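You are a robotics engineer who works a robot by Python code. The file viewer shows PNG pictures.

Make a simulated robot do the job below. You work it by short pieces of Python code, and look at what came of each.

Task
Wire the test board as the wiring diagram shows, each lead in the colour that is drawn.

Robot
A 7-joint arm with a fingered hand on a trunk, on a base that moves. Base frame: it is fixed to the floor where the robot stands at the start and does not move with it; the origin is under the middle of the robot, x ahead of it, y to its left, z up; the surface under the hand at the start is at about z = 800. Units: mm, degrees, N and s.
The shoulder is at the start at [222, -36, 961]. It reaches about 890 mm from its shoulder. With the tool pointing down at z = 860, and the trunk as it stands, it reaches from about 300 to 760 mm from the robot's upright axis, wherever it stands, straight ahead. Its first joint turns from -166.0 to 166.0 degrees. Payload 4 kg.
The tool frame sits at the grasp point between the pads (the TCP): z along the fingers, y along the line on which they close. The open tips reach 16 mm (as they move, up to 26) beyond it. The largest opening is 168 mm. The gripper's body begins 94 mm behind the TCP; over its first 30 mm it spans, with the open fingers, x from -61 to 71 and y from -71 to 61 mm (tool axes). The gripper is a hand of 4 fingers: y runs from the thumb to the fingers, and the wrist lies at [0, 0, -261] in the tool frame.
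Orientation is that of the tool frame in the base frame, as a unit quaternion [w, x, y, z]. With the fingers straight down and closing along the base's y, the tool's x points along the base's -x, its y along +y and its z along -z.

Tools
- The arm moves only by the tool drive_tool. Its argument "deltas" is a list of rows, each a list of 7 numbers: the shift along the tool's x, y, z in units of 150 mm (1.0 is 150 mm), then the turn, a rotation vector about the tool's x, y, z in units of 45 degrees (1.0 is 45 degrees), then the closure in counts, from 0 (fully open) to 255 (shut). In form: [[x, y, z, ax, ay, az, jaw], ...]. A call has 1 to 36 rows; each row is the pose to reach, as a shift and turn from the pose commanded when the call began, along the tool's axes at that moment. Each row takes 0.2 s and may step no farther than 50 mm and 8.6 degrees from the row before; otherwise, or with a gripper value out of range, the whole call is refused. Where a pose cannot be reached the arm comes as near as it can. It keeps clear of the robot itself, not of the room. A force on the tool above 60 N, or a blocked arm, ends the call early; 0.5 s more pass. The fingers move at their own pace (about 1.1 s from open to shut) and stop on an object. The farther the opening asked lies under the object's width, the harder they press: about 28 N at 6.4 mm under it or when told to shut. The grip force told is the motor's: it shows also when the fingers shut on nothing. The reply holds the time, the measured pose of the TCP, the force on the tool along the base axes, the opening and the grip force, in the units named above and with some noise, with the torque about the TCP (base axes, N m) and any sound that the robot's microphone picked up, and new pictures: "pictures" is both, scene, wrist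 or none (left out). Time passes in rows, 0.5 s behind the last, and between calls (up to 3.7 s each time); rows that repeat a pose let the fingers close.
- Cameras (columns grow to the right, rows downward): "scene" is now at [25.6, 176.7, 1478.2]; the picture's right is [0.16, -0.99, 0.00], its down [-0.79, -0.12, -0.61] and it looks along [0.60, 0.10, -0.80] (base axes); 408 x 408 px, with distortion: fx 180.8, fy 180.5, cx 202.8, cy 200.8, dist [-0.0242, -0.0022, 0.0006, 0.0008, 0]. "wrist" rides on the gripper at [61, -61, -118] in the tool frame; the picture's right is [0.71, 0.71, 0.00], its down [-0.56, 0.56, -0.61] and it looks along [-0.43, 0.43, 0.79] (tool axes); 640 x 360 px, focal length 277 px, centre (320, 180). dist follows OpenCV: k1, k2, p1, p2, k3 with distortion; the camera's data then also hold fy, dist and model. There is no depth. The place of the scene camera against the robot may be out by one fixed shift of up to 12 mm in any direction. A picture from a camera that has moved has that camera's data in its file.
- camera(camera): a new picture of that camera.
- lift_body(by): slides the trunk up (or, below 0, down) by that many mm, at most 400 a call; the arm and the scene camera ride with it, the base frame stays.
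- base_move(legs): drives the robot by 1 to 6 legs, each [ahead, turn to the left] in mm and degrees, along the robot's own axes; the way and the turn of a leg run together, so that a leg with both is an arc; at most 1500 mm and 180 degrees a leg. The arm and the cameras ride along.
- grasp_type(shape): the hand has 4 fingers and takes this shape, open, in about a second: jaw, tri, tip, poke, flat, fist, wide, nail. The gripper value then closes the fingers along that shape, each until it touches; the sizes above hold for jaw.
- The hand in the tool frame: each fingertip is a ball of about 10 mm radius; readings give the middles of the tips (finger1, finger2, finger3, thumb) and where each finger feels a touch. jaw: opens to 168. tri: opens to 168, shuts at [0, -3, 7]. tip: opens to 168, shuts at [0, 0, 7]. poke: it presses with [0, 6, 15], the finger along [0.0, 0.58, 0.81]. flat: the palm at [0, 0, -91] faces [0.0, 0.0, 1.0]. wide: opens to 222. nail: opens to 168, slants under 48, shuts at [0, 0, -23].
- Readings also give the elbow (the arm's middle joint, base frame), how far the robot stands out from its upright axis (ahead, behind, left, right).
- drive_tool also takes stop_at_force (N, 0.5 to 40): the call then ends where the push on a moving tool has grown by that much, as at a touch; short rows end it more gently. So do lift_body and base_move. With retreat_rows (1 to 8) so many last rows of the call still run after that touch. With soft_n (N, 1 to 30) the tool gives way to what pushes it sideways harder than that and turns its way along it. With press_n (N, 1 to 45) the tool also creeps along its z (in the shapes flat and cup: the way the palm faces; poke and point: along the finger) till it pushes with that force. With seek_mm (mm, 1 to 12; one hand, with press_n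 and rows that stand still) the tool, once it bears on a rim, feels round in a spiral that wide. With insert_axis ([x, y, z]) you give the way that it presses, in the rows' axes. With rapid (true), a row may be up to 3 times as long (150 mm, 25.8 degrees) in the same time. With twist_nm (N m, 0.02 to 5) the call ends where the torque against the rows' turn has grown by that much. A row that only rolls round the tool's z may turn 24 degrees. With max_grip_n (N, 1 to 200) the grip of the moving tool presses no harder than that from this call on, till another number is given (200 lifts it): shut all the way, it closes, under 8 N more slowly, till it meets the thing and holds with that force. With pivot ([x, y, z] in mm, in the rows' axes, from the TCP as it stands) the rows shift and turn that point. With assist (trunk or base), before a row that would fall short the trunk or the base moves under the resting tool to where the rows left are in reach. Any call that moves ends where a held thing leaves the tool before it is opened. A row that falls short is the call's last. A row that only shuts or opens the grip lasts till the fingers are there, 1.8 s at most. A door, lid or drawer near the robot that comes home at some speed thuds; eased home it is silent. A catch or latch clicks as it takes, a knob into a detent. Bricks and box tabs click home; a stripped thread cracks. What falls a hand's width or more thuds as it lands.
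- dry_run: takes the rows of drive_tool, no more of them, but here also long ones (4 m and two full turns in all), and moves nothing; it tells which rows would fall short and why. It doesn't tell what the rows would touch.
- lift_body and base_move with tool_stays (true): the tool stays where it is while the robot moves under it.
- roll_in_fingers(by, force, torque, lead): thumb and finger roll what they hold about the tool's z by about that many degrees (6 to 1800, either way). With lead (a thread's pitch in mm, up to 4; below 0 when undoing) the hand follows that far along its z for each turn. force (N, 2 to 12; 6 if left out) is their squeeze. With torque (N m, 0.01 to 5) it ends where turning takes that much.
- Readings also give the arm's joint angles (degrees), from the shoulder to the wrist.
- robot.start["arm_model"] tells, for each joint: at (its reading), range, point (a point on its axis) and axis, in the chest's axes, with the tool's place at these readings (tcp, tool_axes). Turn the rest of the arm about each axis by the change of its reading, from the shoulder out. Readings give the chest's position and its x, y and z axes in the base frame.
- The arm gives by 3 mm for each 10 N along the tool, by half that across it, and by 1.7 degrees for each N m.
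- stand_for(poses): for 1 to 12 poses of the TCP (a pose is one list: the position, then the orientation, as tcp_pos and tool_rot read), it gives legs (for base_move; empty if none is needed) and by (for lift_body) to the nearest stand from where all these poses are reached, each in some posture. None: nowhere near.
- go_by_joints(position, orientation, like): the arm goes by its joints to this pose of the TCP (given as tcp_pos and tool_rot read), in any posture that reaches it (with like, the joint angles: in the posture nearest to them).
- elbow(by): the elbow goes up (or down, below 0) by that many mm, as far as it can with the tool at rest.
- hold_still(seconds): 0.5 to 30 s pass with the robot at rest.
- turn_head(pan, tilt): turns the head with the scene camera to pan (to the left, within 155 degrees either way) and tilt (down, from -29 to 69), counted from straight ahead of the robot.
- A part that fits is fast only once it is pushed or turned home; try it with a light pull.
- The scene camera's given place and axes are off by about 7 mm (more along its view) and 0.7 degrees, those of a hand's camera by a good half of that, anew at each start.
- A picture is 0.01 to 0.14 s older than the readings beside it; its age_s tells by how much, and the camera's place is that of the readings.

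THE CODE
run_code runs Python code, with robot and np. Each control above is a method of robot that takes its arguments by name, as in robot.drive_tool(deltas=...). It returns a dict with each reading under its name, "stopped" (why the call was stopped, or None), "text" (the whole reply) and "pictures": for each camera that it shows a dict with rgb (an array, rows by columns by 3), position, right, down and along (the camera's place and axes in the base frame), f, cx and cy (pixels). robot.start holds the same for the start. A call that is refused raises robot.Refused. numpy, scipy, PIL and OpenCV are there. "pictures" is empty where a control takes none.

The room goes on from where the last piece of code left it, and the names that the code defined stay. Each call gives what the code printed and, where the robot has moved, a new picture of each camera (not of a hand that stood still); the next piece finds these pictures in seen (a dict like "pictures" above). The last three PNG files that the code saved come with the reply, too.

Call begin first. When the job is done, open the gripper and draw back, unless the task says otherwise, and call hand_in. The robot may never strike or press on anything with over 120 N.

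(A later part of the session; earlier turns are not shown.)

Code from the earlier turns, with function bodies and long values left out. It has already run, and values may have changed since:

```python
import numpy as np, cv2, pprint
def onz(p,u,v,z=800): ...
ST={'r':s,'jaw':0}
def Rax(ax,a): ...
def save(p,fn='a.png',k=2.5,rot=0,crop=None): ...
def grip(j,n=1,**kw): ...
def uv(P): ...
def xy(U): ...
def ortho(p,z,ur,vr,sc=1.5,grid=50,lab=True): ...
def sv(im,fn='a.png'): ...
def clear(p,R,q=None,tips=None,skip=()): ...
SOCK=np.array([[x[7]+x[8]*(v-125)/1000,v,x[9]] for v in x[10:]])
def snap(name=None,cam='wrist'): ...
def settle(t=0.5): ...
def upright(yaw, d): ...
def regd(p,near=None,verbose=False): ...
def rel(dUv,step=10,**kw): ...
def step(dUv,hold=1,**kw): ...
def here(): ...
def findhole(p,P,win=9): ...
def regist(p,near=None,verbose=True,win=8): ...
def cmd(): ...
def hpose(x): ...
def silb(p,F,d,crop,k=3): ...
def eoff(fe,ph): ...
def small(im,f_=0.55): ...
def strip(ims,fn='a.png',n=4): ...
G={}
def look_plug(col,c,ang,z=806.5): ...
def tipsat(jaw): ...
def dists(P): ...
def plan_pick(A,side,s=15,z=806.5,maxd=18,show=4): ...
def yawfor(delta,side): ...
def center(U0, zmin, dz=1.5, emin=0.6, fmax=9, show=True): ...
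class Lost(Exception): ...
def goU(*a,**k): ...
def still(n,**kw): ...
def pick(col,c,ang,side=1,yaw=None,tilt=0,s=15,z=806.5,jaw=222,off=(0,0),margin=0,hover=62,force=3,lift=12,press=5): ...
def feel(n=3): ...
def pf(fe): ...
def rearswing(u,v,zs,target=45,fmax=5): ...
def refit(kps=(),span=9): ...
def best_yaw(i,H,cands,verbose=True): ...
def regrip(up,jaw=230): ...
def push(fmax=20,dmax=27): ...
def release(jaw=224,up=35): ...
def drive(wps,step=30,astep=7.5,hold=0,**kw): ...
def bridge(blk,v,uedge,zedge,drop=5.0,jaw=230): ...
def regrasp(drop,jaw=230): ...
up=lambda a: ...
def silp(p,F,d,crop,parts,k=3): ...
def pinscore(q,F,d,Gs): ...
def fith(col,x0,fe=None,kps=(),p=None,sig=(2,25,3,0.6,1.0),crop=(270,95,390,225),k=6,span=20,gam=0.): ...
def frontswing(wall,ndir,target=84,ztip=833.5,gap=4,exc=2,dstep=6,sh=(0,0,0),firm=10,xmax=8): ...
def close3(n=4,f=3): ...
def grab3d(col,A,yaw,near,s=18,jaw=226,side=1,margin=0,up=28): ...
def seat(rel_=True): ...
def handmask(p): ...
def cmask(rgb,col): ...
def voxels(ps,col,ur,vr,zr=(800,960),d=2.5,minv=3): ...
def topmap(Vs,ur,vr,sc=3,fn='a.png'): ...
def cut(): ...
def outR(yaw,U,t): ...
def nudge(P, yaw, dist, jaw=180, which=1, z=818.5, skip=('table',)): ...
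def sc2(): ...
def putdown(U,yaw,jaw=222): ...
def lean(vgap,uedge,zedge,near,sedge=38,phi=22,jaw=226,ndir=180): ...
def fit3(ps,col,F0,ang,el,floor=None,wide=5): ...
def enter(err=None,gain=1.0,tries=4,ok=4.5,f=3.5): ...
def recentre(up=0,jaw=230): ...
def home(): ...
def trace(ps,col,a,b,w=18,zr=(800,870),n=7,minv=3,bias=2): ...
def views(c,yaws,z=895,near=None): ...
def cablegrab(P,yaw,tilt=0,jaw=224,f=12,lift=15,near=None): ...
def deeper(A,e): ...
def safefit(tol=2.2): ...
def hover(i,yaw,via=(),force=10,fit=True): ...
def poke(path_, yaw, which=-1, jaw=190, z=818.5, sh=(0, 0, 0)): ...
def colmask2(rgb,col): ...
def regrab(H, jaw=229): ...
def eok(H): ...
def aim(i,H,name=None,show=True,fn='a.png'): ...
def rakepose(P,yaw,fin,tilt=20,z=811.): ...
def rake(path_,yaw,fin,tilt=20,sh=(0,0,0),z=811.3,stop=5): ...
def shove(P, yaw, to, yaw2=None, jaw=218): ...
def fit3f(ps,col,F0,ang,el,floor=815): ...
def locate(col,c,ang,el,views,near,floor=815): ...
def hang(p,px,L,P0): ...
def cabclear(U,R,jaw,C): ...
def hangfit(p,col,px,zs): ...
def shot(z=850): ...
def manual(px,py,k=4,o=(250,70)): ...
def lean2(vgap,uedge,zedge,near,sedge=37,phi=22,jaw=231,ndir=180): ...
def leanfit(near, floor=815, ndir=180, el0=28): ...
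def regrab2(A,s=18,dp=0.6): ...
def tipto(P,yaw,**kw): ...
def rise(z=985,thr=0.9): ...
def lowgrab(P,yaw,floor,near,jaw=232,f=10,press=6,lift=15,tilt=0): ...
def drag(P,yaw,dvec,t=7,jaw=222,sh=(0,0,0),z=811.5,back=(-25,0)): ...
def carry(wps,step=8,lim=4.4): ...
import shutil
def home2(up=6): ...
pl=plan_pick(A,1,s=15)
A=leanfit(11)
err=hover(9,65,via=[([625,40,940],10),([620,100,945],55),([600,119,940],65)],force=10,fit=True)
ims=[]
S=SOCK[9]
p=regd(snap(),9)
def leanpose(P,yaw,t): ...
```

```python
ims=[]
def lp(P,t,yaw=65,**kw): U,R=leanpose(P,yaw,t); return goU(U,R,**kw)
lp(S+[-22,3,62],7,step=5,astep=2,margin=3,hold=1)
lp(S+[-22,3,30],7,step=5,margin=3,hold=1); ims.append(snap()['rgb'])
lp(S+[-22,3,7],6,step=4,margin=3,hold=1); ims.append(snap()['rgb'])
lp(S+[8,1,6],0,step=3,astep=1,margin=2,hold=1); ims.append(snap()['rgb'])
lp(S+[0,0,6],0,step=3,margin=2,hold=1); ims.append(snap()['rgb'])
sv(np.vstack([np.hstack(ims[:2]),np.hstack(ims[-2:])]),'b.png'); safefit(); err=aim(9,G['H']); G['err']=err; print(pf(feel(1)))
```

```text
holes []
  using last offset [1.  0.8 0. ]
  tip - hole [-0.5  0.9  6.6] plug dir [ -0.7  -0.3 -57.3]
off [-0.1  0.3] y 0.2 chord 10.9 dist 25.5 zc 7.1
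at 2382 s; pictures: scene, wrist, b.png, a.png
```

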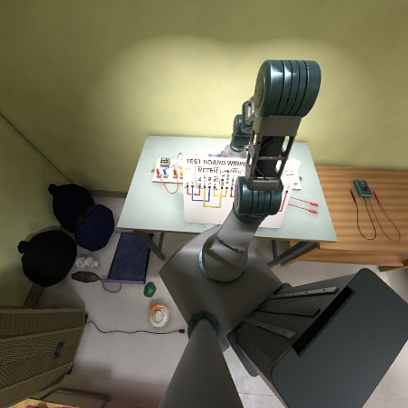

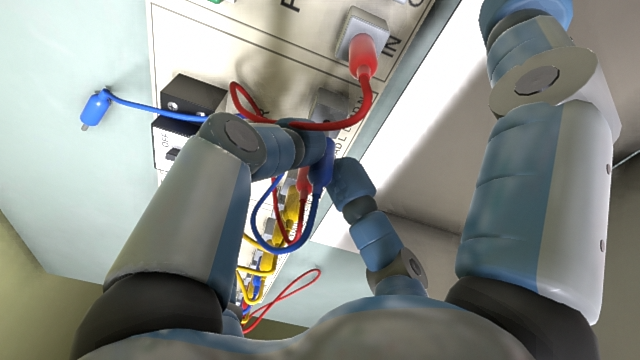

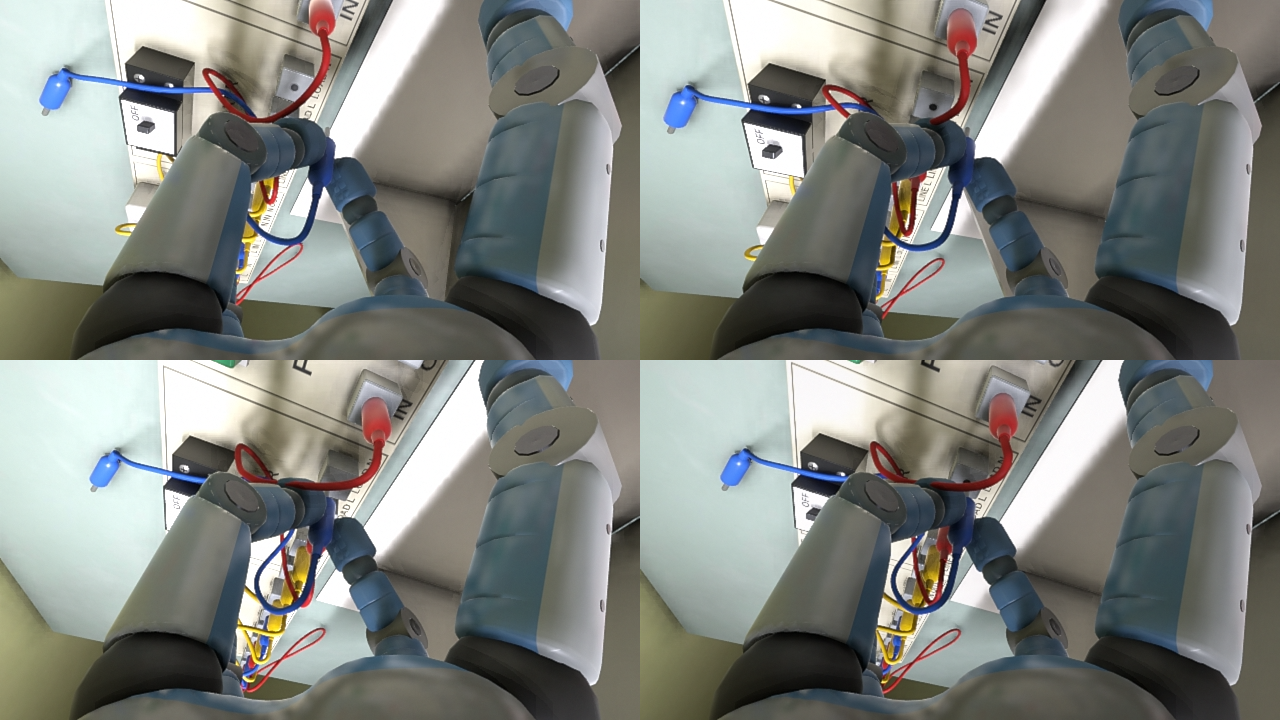

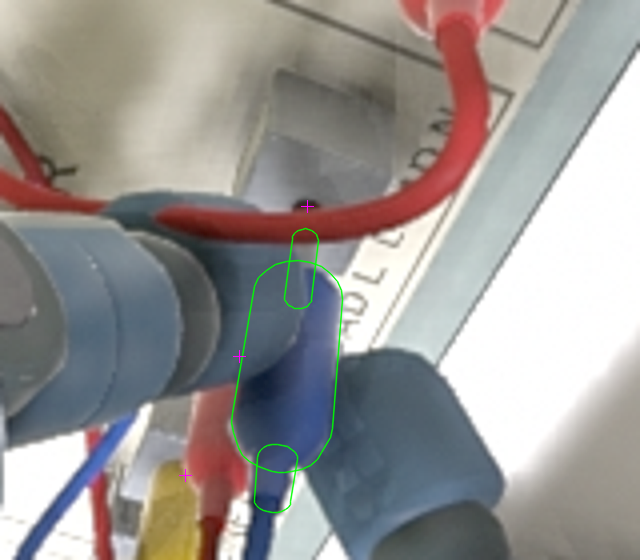

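```python
d=enter(tries=2); save(snap(),'b.png',k=2)
```

```text
STOPPED stopped in row 19: the force on the tool changed by as much as was ask
  depth 4.8 F [0.  0.3 0.4] off [0.5 0.3] y 0.1 chord 10.8 dist 25.5 zc 7.1
  holes []
  using last offset [1.  0.8 0. ]
  tip - hole [ 1.4  0.3 -6.2] plug dir [ -0.5  -0.3 -57.3]
at 2388 s; pictures: scene, wrist, a.png, b.png
```

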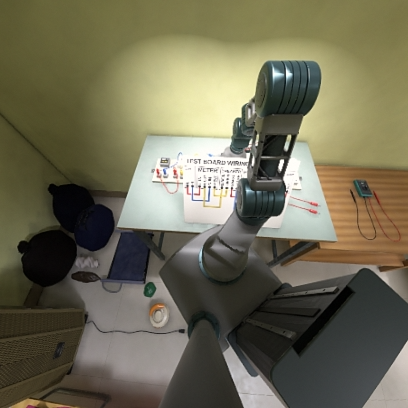

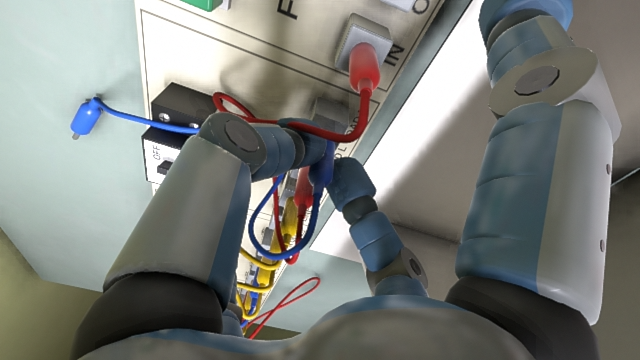

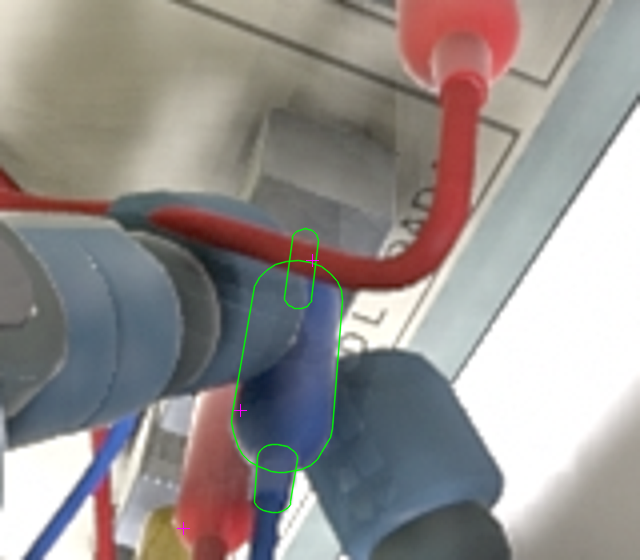

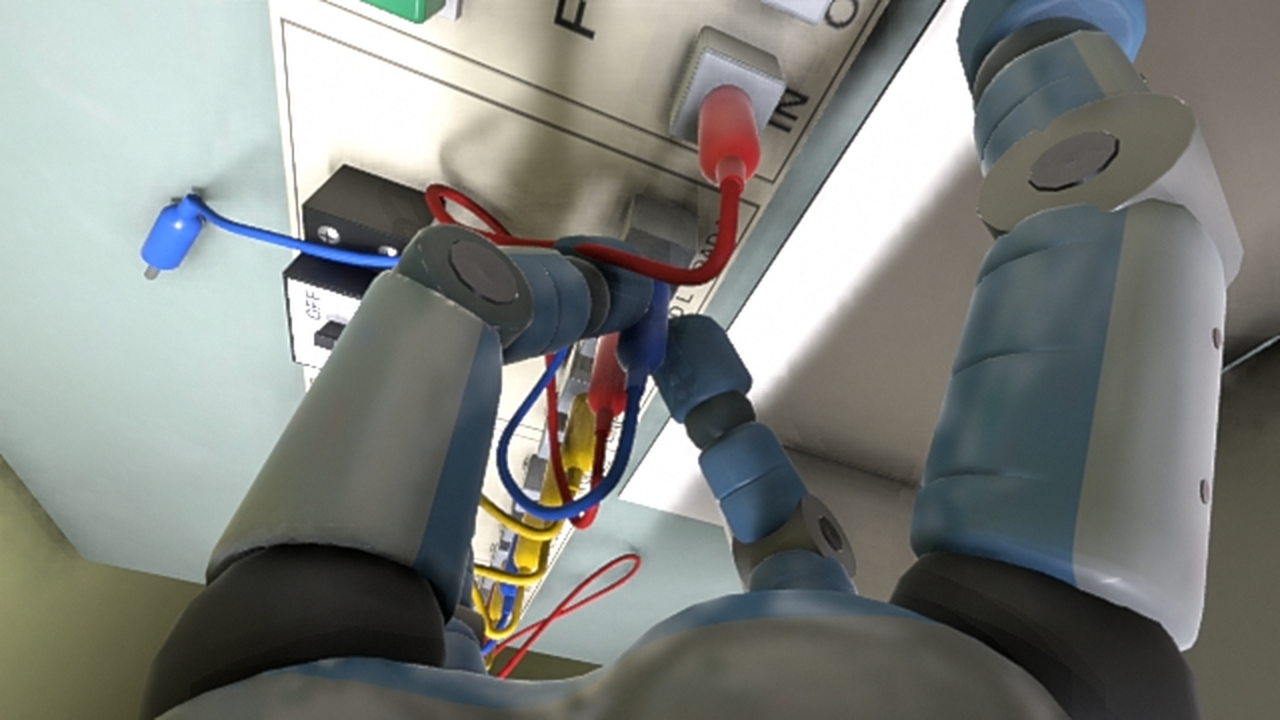

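```python
grip(255,n=6,max_grip_n=12); log=push(fmax=6,dmax=9.5)
if log[-1][1]>8 and log[-1][2]<6:
    F=uv(ST['r']['mean force']); step([0,0,0.33*max(0,F[2])],hold=1); regrip(6); ok=home(); print(ok)
    if ok: print(rise(975))
save(snap(),'a.png',k=2)
```

```text
push (cmd depth, depth, Fz, Fside) [(6.8, 6.2, 4.0, 1.0), (8.8, 9.3, 3.2, 0.4), (10.8, 11.0, 5.0, 0.6)]
  touch [None, [0.3, 6.9, 7.1], None, [0.4, -5.7, 6.1]]
  regrip off [ 0.2 -0.8] y -0.2 chord 12.3 dist 25.8 zc 6.0
  push (cmd depth, depth, Fz, Fside) [(11.4, 10.2, 2.3, 1.2), (13.4, 10.6, 4.8, 0.3), (15.4, 13.0, 8.2, 0.5), (17.4, 15.3, 9.4, 0.5), (19.4, 17.3, 8.7, 0.7), (21.4, 17.8, 10.2, 0.8), (23.4, 18.0, 14.0, 1.1), (25.4, 18.1, 18.6, 1.9)]
  touch [None, [0.0, 5.4, 5.8], None, [0.0, -6.4, 5.8]]
t 2409.8 U [595.3 119.9 898.4] yaw 64.9 zaxis [  2.2   7.  -56.8] F [-0.4 -0.4 -1.5] gap 35.9 gf 0.0 J [70.6, -35.4, 6.2, 136.5, -8.2, 34.4, -146.3] trunk 1.0 [(15.5, 'plugs', 'f3'), (35.7, 'card', 'palm')]
True
True
at 2417 s; pictures: scene, wrist, b.png, a.png
```

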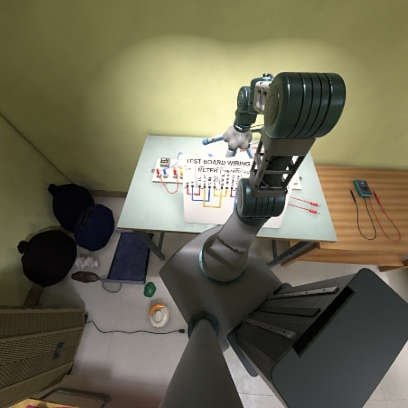

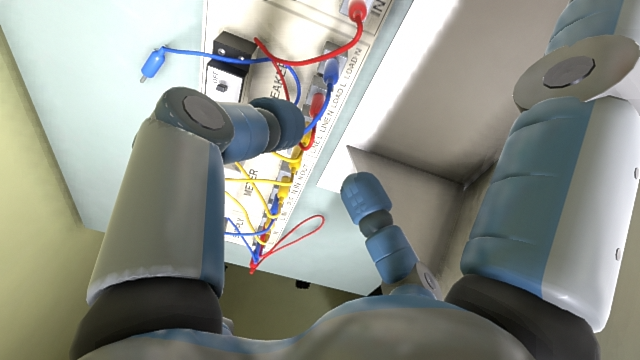

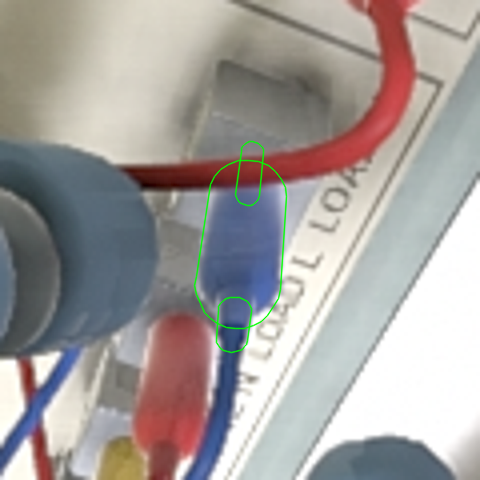

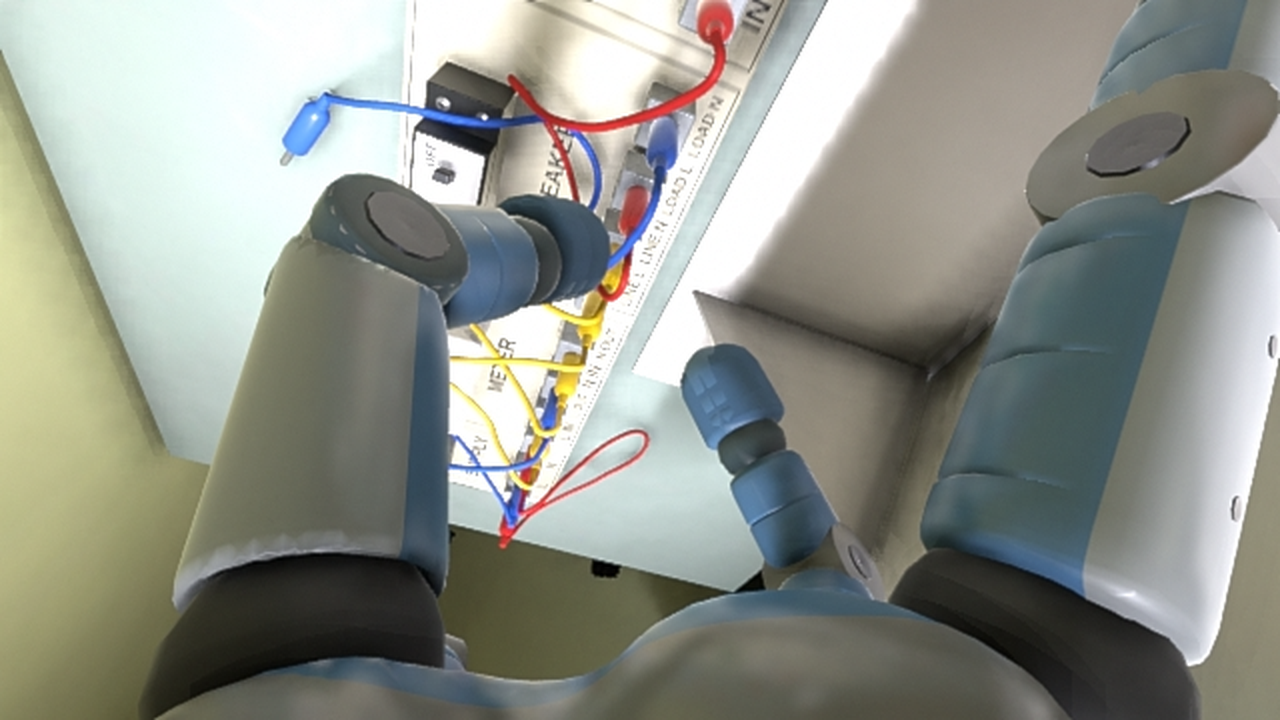

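```python
grip(165,max_grip_n=200); ps=[]
for U,y in [([690,130,975],65),([700,150,960],0),([720,170,950],-60),([750,180,930],-120)]:
    goU(U,y,step=25,hold=1,margin=4); ps.append(regd(snap(),11))
sv(np.vstack([np.hstack([ps[0]['rgb'],ps[1]['rgb']]),np.hstack([ps[2]['rgb'],ps[3]['rgb']])]),'b.png')
sv(ortho(ps[3],806,(650,880),(60,320),sc=4),'a.png')
```

```text
at 2425 s; pictures: scene, wrist, b.png, a.png
```

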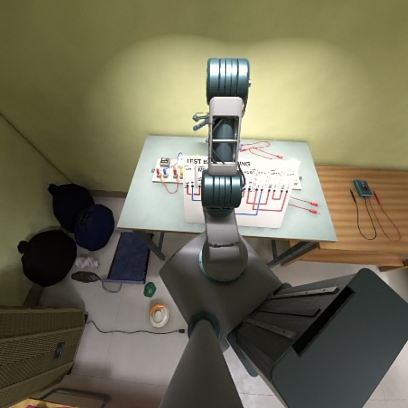

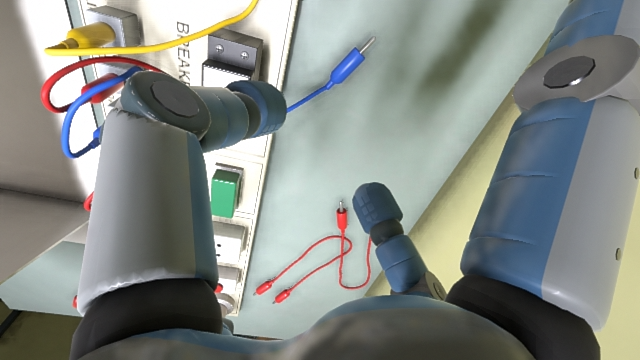

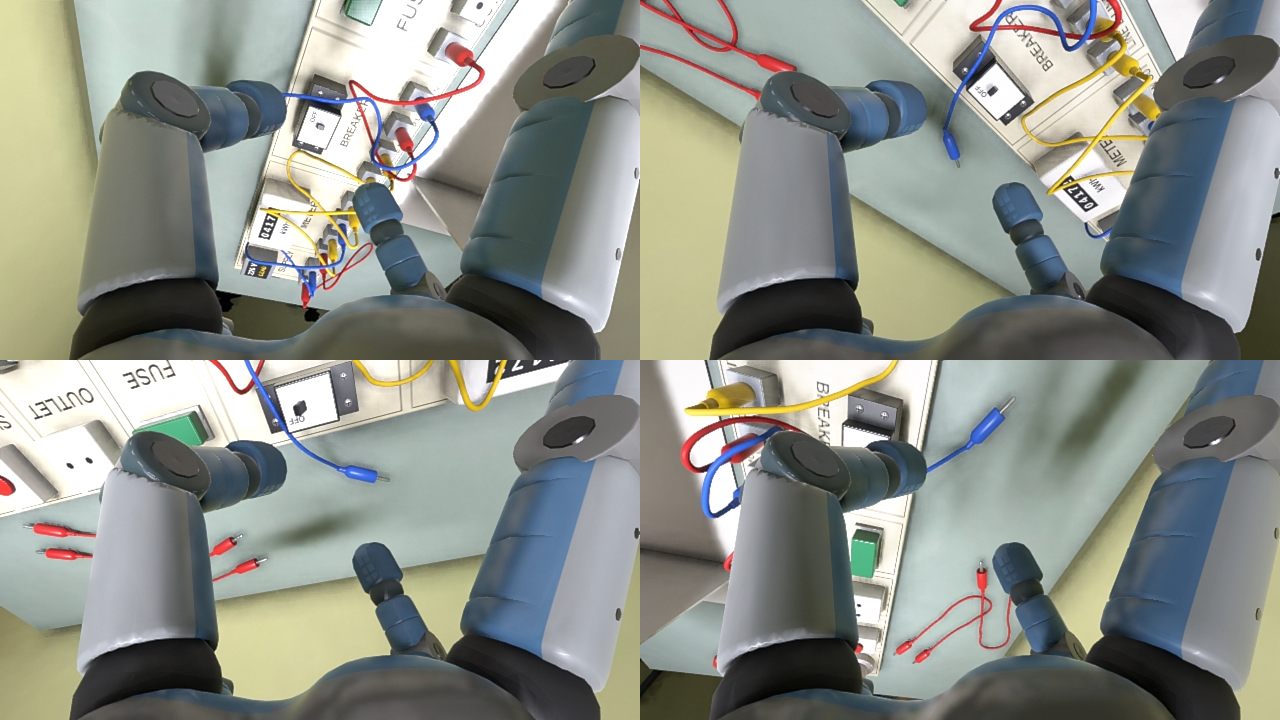

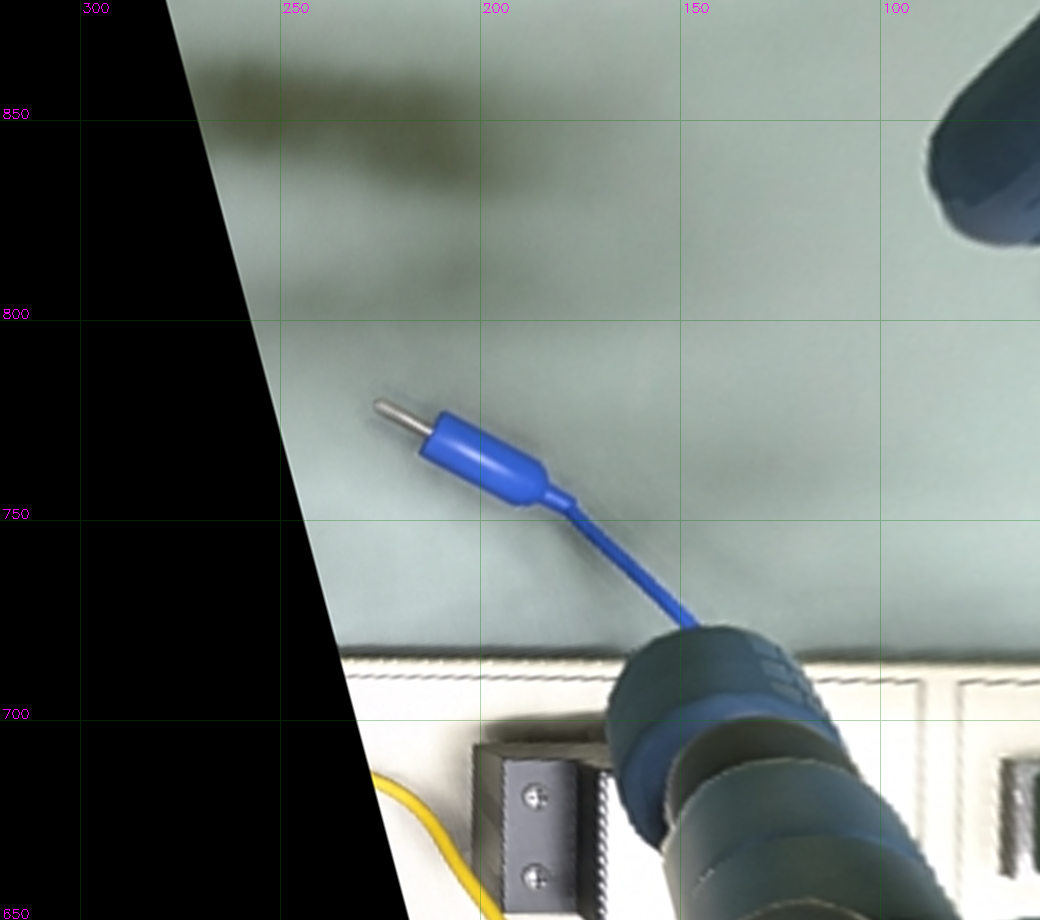

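```python
goU([760,195,960],-120,margin=4); goU([760,195,960],64,step=30,margin=4); goU([765,199,872],64,hold=1,margin=3)
A=look_plug('b',(765,199),64); pl=plan_pick(A,-1,s=15,show=2)
H=pick('b',(765,199),64,side=-1,tilt=pl['tilt'],s=15,jaw=223,press=6.5); print(G['fe']['off']); shutil.copy('a.png','b.png')
if G['fe']['off'][1]<3.4:
    carry([([778,180,885],45),([786,130,895],0),([790,70,895],-55),([760,25,895],-115),([700,40,890],-165),([655,52,882],-180)]); H=refit()
```

```text
Traceback (most recent call last):
  File "code280", line 1, in <module>
    goU([760,195,960],-120,margin=4); goU([760,195,960],64,step=30,margin=4); goU([765,199,872],64,hold=1,margin=3)
                                      ~~~^^^^^^^^^^^^^^^^^^^^^^^^^^^^^^^^^^^
  File "code65", line 4, in goU
    r=_goU0(*a,**k)
  File "code15", line 63, in goU
    if d<margin or e>3: raise RuntimeError(f'unsafe {w[:3]} ik {e}')
                        ^^^^^^^^^^^^^^^^^^^^^^^^^^^^^^^^^^^^^^^^^^^^
RuntimeError: unsafe [(24.6, 'wall', 'f0'), (52.2, 'card', 'shoulder'), (69.4, 'gusL', 'shoulder')] ik 62.71780976947699
at 2426 s; pictures: scene, wrist
```

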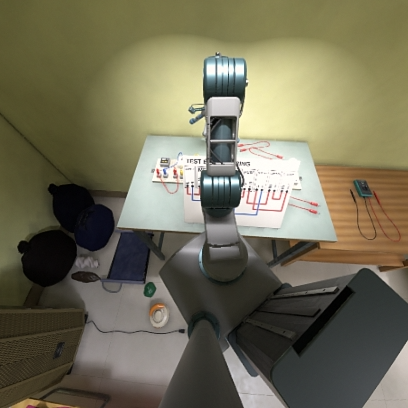

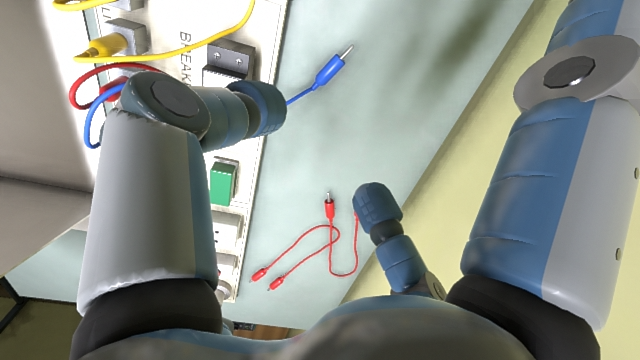

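```python
goU([760,195,960],-30,step=30,margin=4); goU([760,195,960],64,step=30,margin=4); goU([765,199,872],64,hold=1,margin=3)
A=look_plug('b',(765,199),64); pl=plan_pick(A,-1,s=15,show=2)
H=pick('b',(765,199),64,side=-1,tilt=pl['tilt'],s=15,jaw=223,press=6.5); print(G['fe']['off']); shutil.copy('a.png','b.png')
if G['fe']['off'][1]<3.4:
    carry([([778,180,885],45),([786,130,895],0),([790,70,895],-55),([760,25,895],-115),([700,40,890],-165),([655,52,882],-180)]); H=refit()
```

```text
plug F [772.2 212.9 806.5] ang 62.5 fill 0.87 cmd-cam [-0.3  1.5  0.5]
   (np.float64(4.6), {'yaw': 62.45562147601973, 'tilt': 3, 'jaw': 220, 'off': [-0.0, 0.0]}, 0.0, (5.0, 'board', 'f0'))
   (np.float64(4.6), {'yaw': 71.45562147601973, 'tilt': 3, 'jaw': 220, 'off': [-0.0, 0.0]}, 9.0, (6.0, 'board', 'f0'))
  plug F [772.8 214.5 806.5] ang 62.7 fill 0.88 cmd-cam [-0.9 -0.1 -0.4]
  clear [(9.4, 'board', 'f1'), (10.2, 'fuse', 'f0'), (18.4, 'breaker', 'f1')]
STOPPED stopped in row 8: the force on the tool changed by as much as was aske
  down at [764.4 202.4 818. ] [None, None, None, [-6.0, -20.3, 18.3]]
  press [ 0.1 -0.3  3. ] [None, None, None, [-6.5, -19.8, 18.1]]
  press [-0.5 -0.2  6.2] [None, [-6.0, 19.8, 17.5], None, [-5.6, -21.0, 16.9]]
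  gap 8.7 gf 3.0 tips [0.3, 13.2, 5.8] [0.0, -13.4, 6.7] idle [117.9, -0.6, -8.1] touch [None, [-2.6, 9.5, 12.7], None, [-3.2, -10.3, 14.0]] meanF [-0.45, -0.31, 6.92]
  gap 7.7 gf 3.5 tips [0.4, 14.6, 6.8] [0.0, -13.4, 6.7] idle [112.0, 0.1, -2.7] touch [None, [-0.3, 5.8, 9.7], None, [-0.2, -6.2, 9.3]] meanF [0.17, 0.06, -0.32]
  held [ 13.8 185.5   0.1   0.6  -4. ] off [0.  2.8] chord 12.2
[0.  2.8]
[778, 180, 885] 45 [-0.6  0.5  0.1] off [0.1 2.8] y -0.2 chord 11.9 dist 28.0 zc 6.8
[786, 130, 895] 0 [ 0.3 -0.2 -0.5] off [0.1 3.2] y -0.2 chord 13.0 dist 26.1 zc 6.8
[790, 70, 895] -55 [ 1.6  0.1 -1.1] off [-0.7  2.9] y 0.0 chord 11.9 dist 26.1 zc 6.8
[760, 25, 895] -115 [-0.6 -0.8 -0.4] off [-0.1  3.4] y 0.2 chord 12.6 dist 26.1 zc 6.8
[700, 40, 890] -165 [ 0.7  0.4 -0.6] off [-0.4  3.2] y 0.3 chord 12.8 dist 26.1 zc 6.8
[655, 52, 882] -180 [ 0.5 -0.4  0.1] off [-0.3  3.2] y -0.2 chord 11.8 dist 26.1 zc 6.8
  refit [ 14.8 182.7   1.9   0.5  -4.7] tip [-30.9   1.6  10.2] off [-0.1  3.1] y -0.1 chord 12.2 dist 26.1 zc 6.8
at 2464 s; pictures: scene, wrist, b.png, a.png
```

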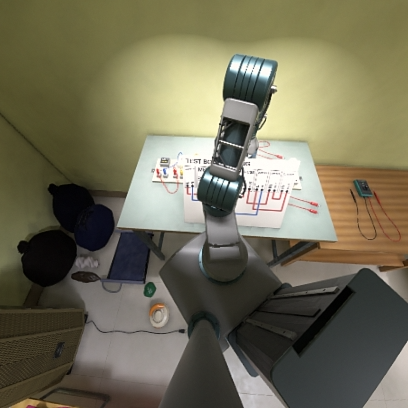

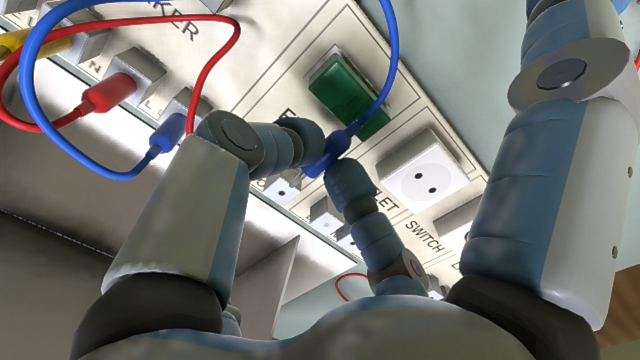

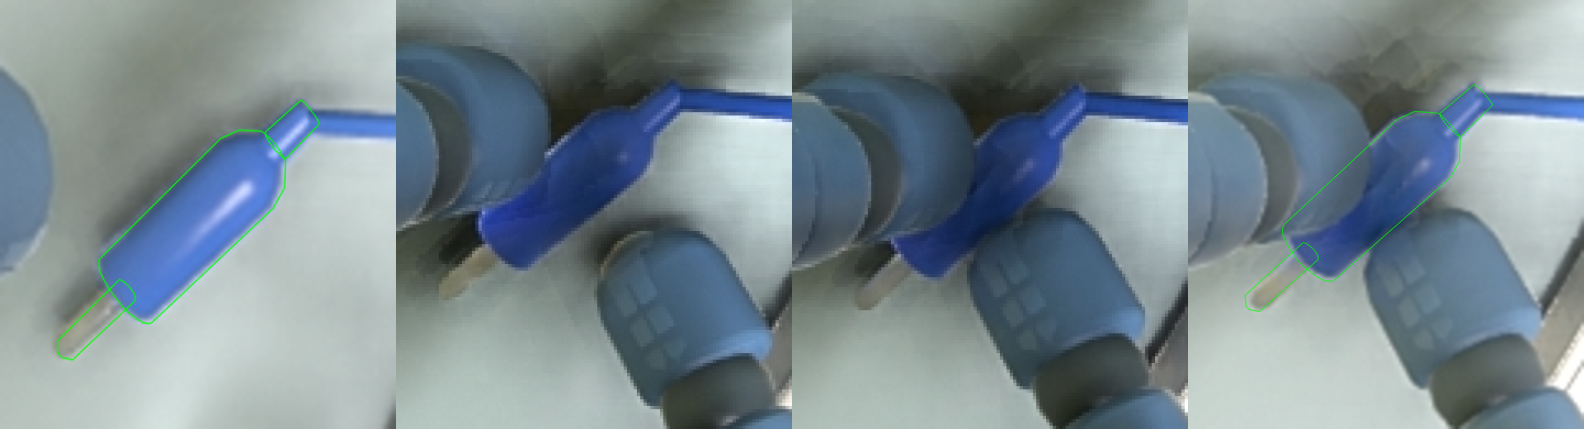

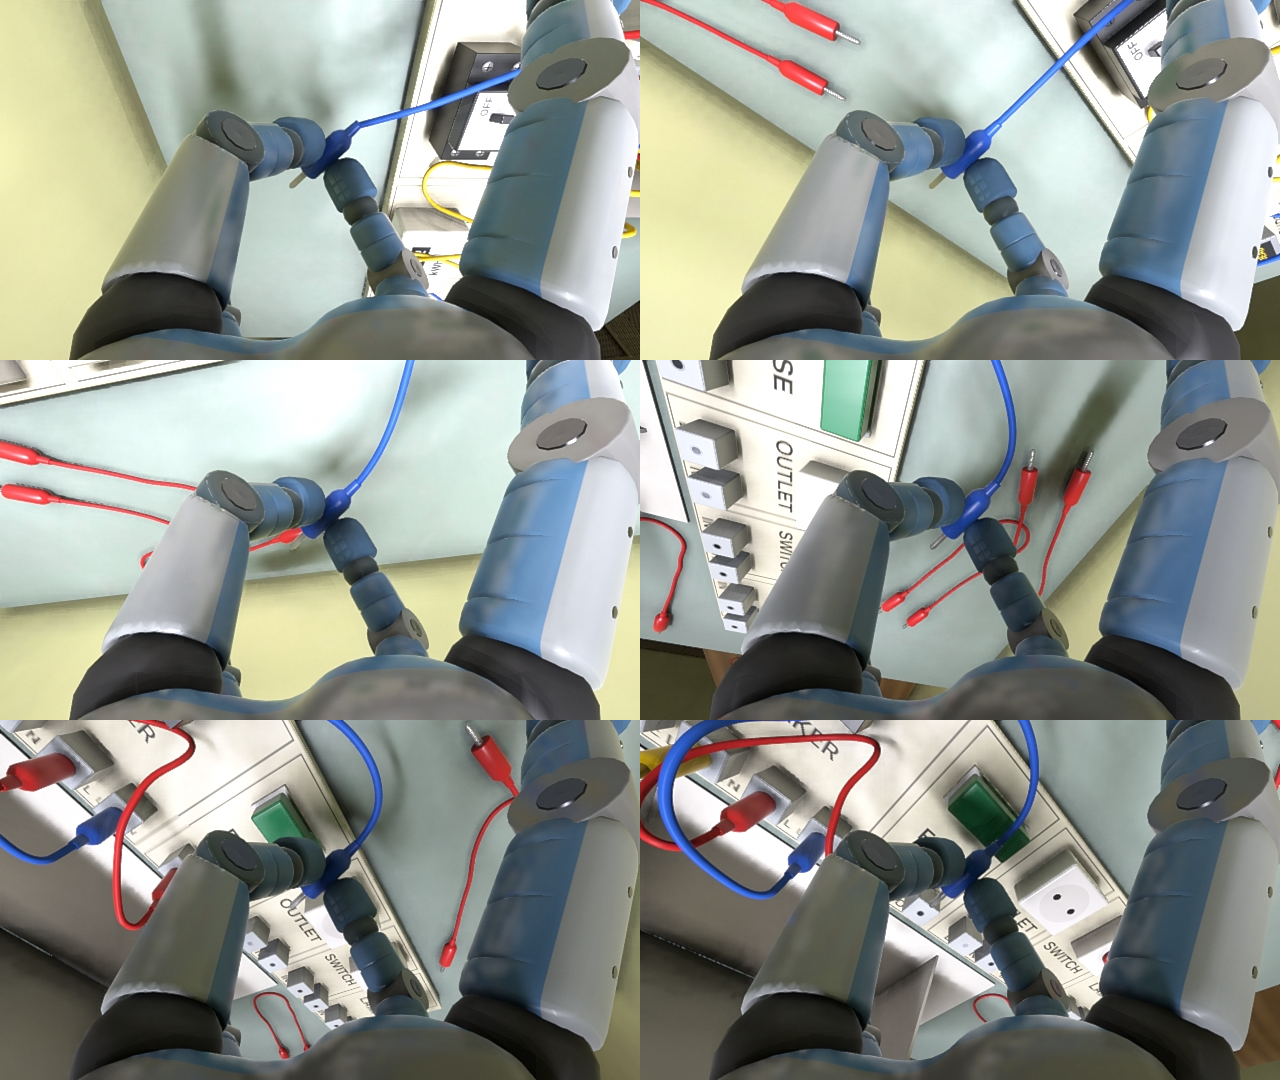

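```python
lean2(52,667,838,11,sedge=36); A=leanfit(11); ST['blend']=False; grip(218,n=3); A2=leanfit(11); ST['blend']=True; strip(G['ims']+[A['im'],A2['im']])
```

```text
STOPPED stopped in row 3: the held thing left the tool; the commanded pose is 
  lean shift [-0.  -0.7  0. ] z 849.8 [-0.0, -0.2] off [2.  3.2] y 1.4 chord 3.7 dist 17.6 zc 6.5
  gap 15.5 gf 0.1 tips [-0.2, 17.4, 6.1] [0.3, -16.6, 6.9] idle [124.6, 0.0, -13.1] touch None meanF [0.11, 0.1, -0.01]
  F [632.2  48.6 823.2] ang 171.3 el 26.7 tip [618.1  50.7 816. ] relief [667.5  43.2 841.2] cmd-true [ 0.5 -0.4  1.2]
  F [633.2  48.4 823.9] ang 173.1 el 28.4 tip [619.2  50.1 816.2] relief [668.1  44.1 842.9] cmd-true [ 0.5 -0.4  1.2]
at 2470 s; pictures: scene, wrist, a.png
```

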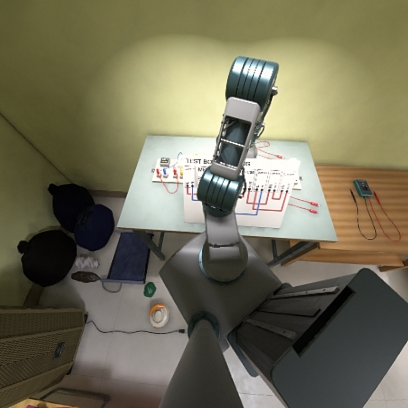

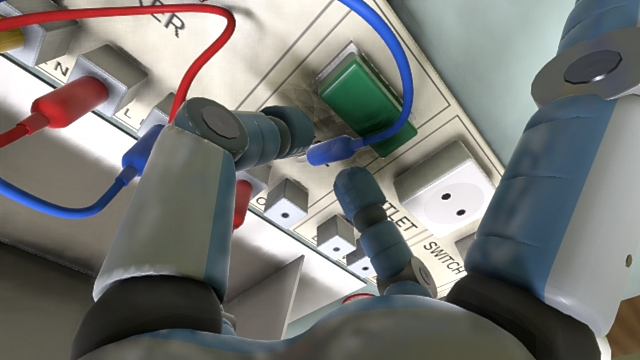

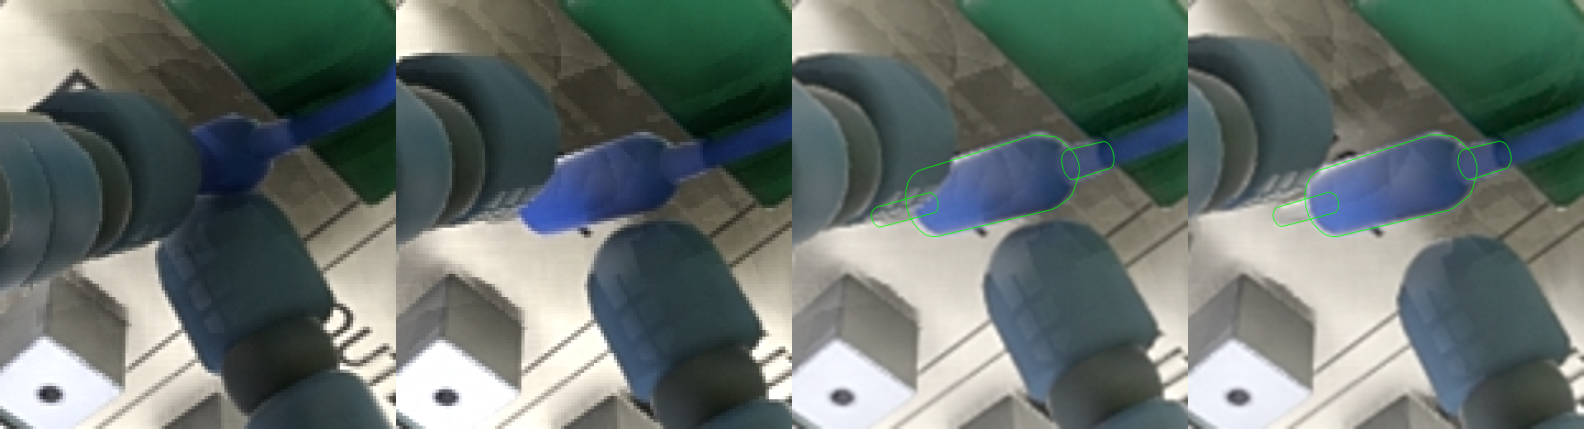

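```python
rel([0,0,30],step=8); grip(195); print(rise(960)); goU([690,50,975],-180,margin=4); goU([690,50,975],-10,step=30,margin=4)
A=locate('b',A2['F']-15*A2['d'],173,27,[([660,50,905],-25),([650,50,900],0),([650,45,905],40)],11)
print(A2['F'])
H=grab3d('b',deeper(A,0.2),A['ang']-180,11,s=19); 
if not eok(H): H=regrab(H); print(eok(H))
```

```text
True
  F [634.8  49.7 828. ] ang 171.4 el 35.6 tip [621.9  51.6 818.7] relief [666.9  44.8 851.3]
  lowered by 2.0 [635.2  50.3 826. ]
[633.2  48.4 823.9]
  clear [(1.6, 'fuse', 'f1'), (11.8, 'board', 'f1'), (12.4, 'outlet', 'f3')]
  shift [-1.3 -1.5  0. ]
  grabbed off [-1.1  2.2] y -0.5 chord 12.0 dist 27.5 zc 6.3 [18.9 34.7  1.8  0.2  2.4]
  refit [20.3 39.4 -1.   0.1 -1.5] tip [29.  -0.5 28.8] off [-0.2 -0.2] y -0.3 chord 12.4 dist 28.0 zc 7.1
True
at 2506 s; pictures: scene, wrist, b.png, a.png
```

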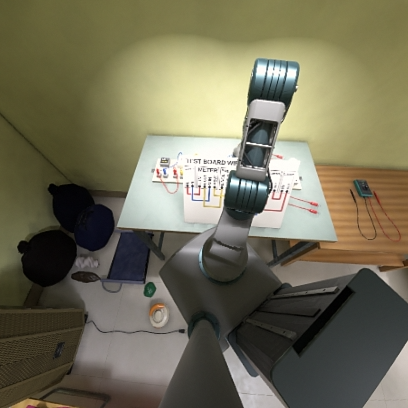

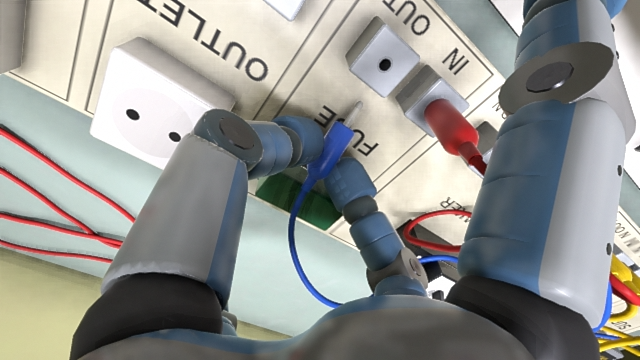

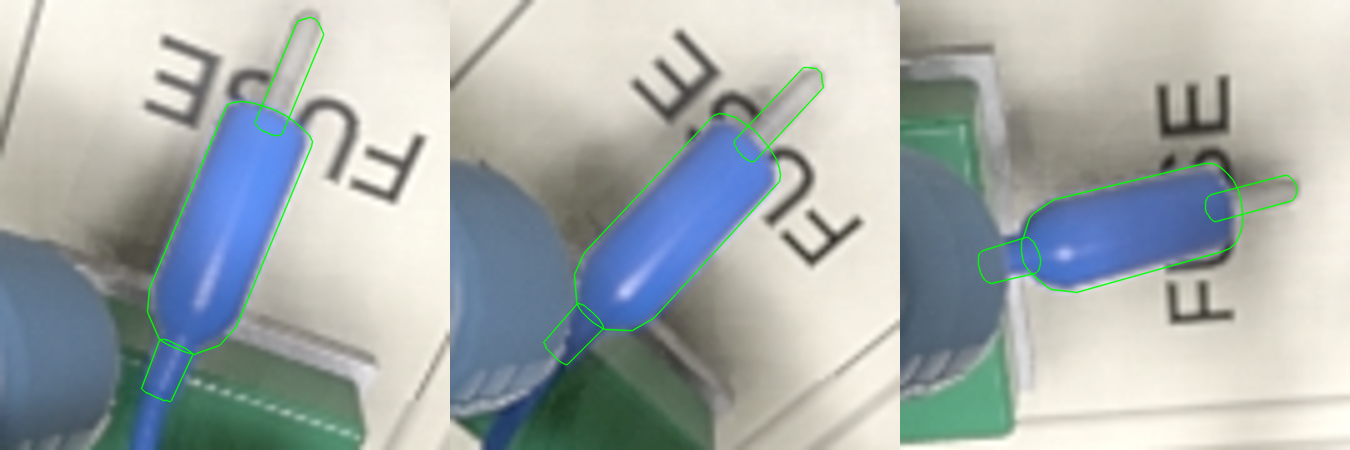

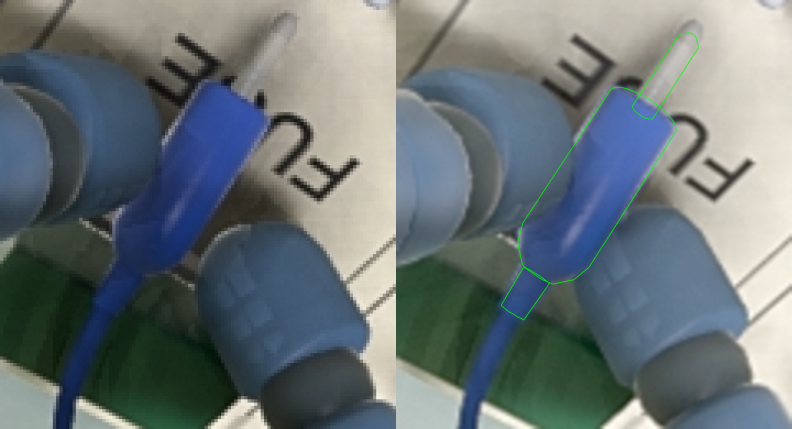

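```python
rel([0,0,22],step=6,hold=1); goU(here()[0],0,astep=3,margin=0,hold=1)
fe=feel(3); Hs=[fith('b',[21,ph,0,0,0],fe,span=3,sig=(3,4,3,0.6,1.5)) for ph in (25,31,38)]
for h in Hs: print(h['x'])
strip([h['im'] for h in Hs]); print(pf(fe))
```

```text
[20.8 28.7 -6.2  0.8  0.3]
[20.6 33.  -4.2  0.2 -0.9]
[21.  40.5 -0.8  0.5 -0.5]
off [0.2 0.2] y -0.0 chord 11.4 dist 28.0 zc 7.1
at 2509 s; pictures: scene, wrist, a.png
```

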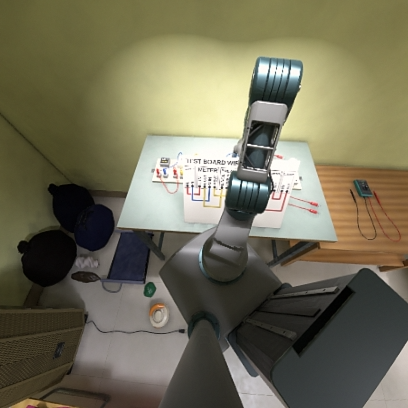

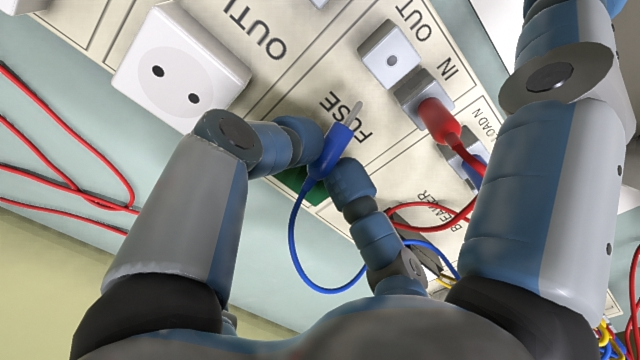

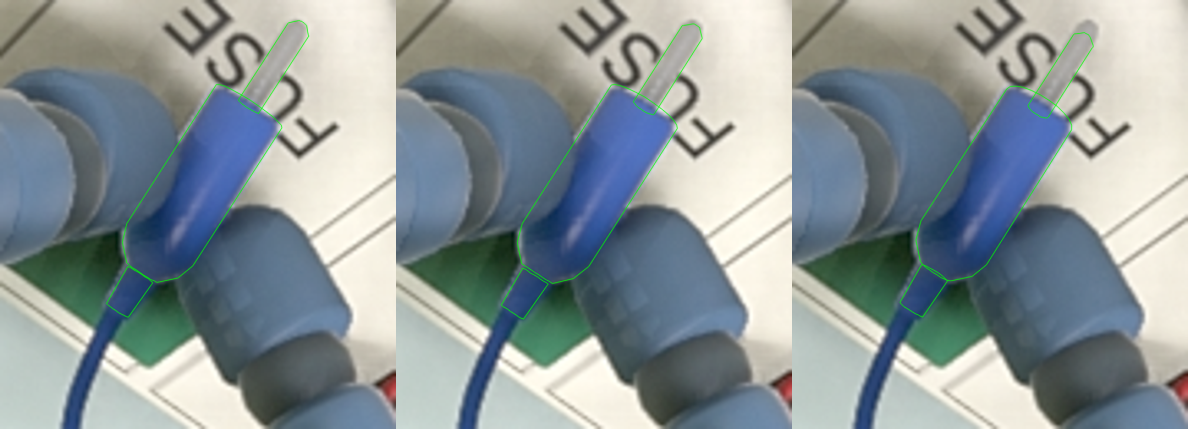

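```python
G['H']=Hs[0]
H=frontswing((SOCK[11,0]+11.2,SOCK[11,1]-1),180,target=85,ztip=831,gap=3)
o=best_yaw(13,G['H'],[10,20,30,40,50,60])
```

```text
swing a35+0:45 s21 e-1 F0.9 | a41+0:52 s21 e-1 F0.9 | a47+0:53 s21 e-1 F0.5 | a53+0:59 s21 e-0 F0.6 | a59+0:63 s20 e-1 F0.8 | a65+0:65 s20 e-0 F0.5 | a71+0:70 s19 e-0 F0.6 | a77+0:77 s20 e-0 F0.6 | a81+0:81 s20 e-0 F0.6 | a85+0:89 s19 e0 F0.7
  refit [18.4 82.9 -4.2 -0.1 -0.7] tip [ 4.9 -2.6 40.8] off [ 0.1 -0.2] y -0.2 chord 11.4 dist 25.9 zc 6.7
   (10, (7.1, 'card', 'cam'), -122, np.float64(0.3))
   (20, (17.3, 'card', 'wrist'), -130, np.float64(0.1))
   (30, (19.8, 'outlet', 'f2'), -138, np.float64(0.0))
   (40, (24.6, 'outlet', 'f2'), -145, np.float64(0.4))
   (50, (26.4, 'fuse', 'f2'), -153, np.float64(0.2))
   (60, (26.2, 'gusR', 'f1'), -160, np.float64(0.0))
at 2530 s; pictures: scene, wrist, a.png
```

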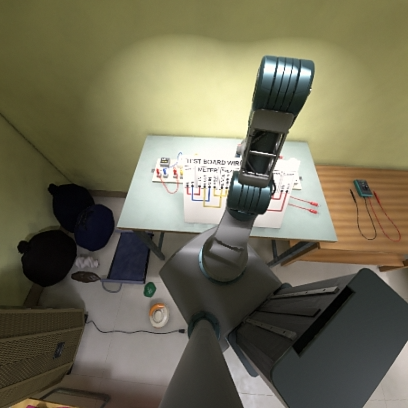

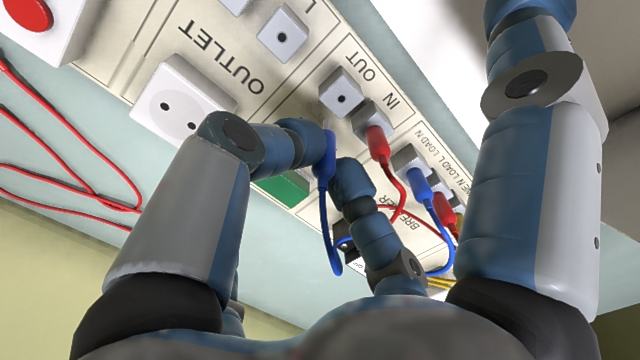

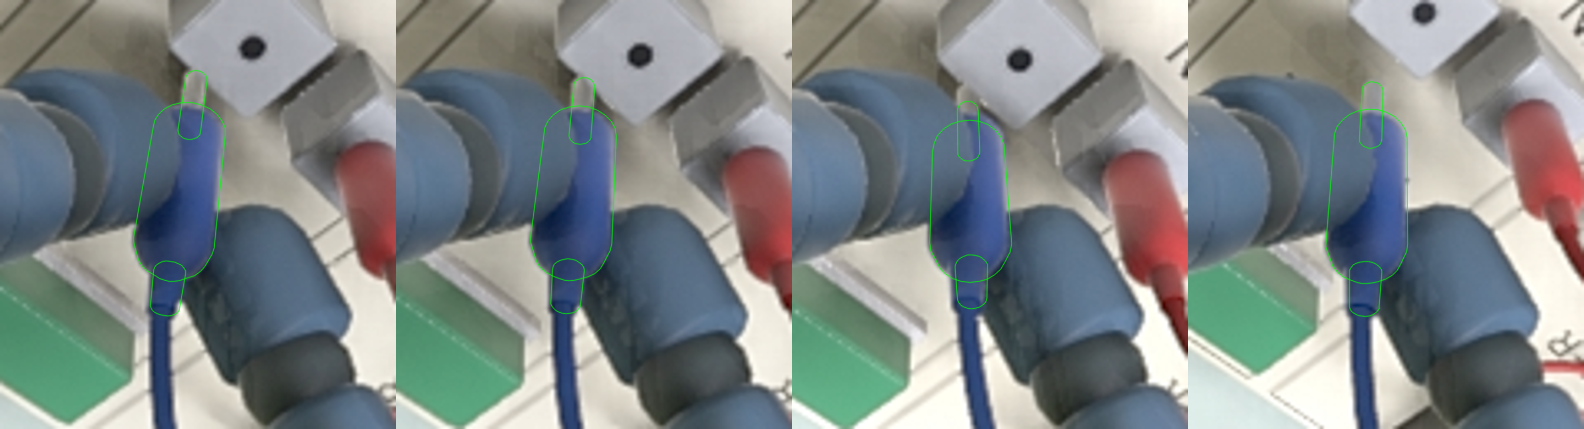

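```python
err=hover(13,30,via=[([622,0,905],20),([610,-45,908],30)],force=10,fit=True); print(uv(settle(0.5)['mean force'])); save(snap(),'b.png',k=2)
```

```text
holes [(12, [1.7, 1.3]), (13, [1.6, 1.5]), (14, [1.7, 1.4])]
  tip - hole [ 1.9  1.3 11.1] plug dir [ -0.6  -0.6 -57.3]
  holes [(13, [1.5, 2.0]), (14, [1.6, 2.0])]
  tip - hole [-0.1 -0.8  5.8] plug dir [ -0.5  -0.7 -57.3]
  x [18.5 82.2 -5.  -0.1 -0.4]
[-0.1 -0.1 -0.2]
at 2538 s; pictures: scene, wrist, a.png, b.png
```

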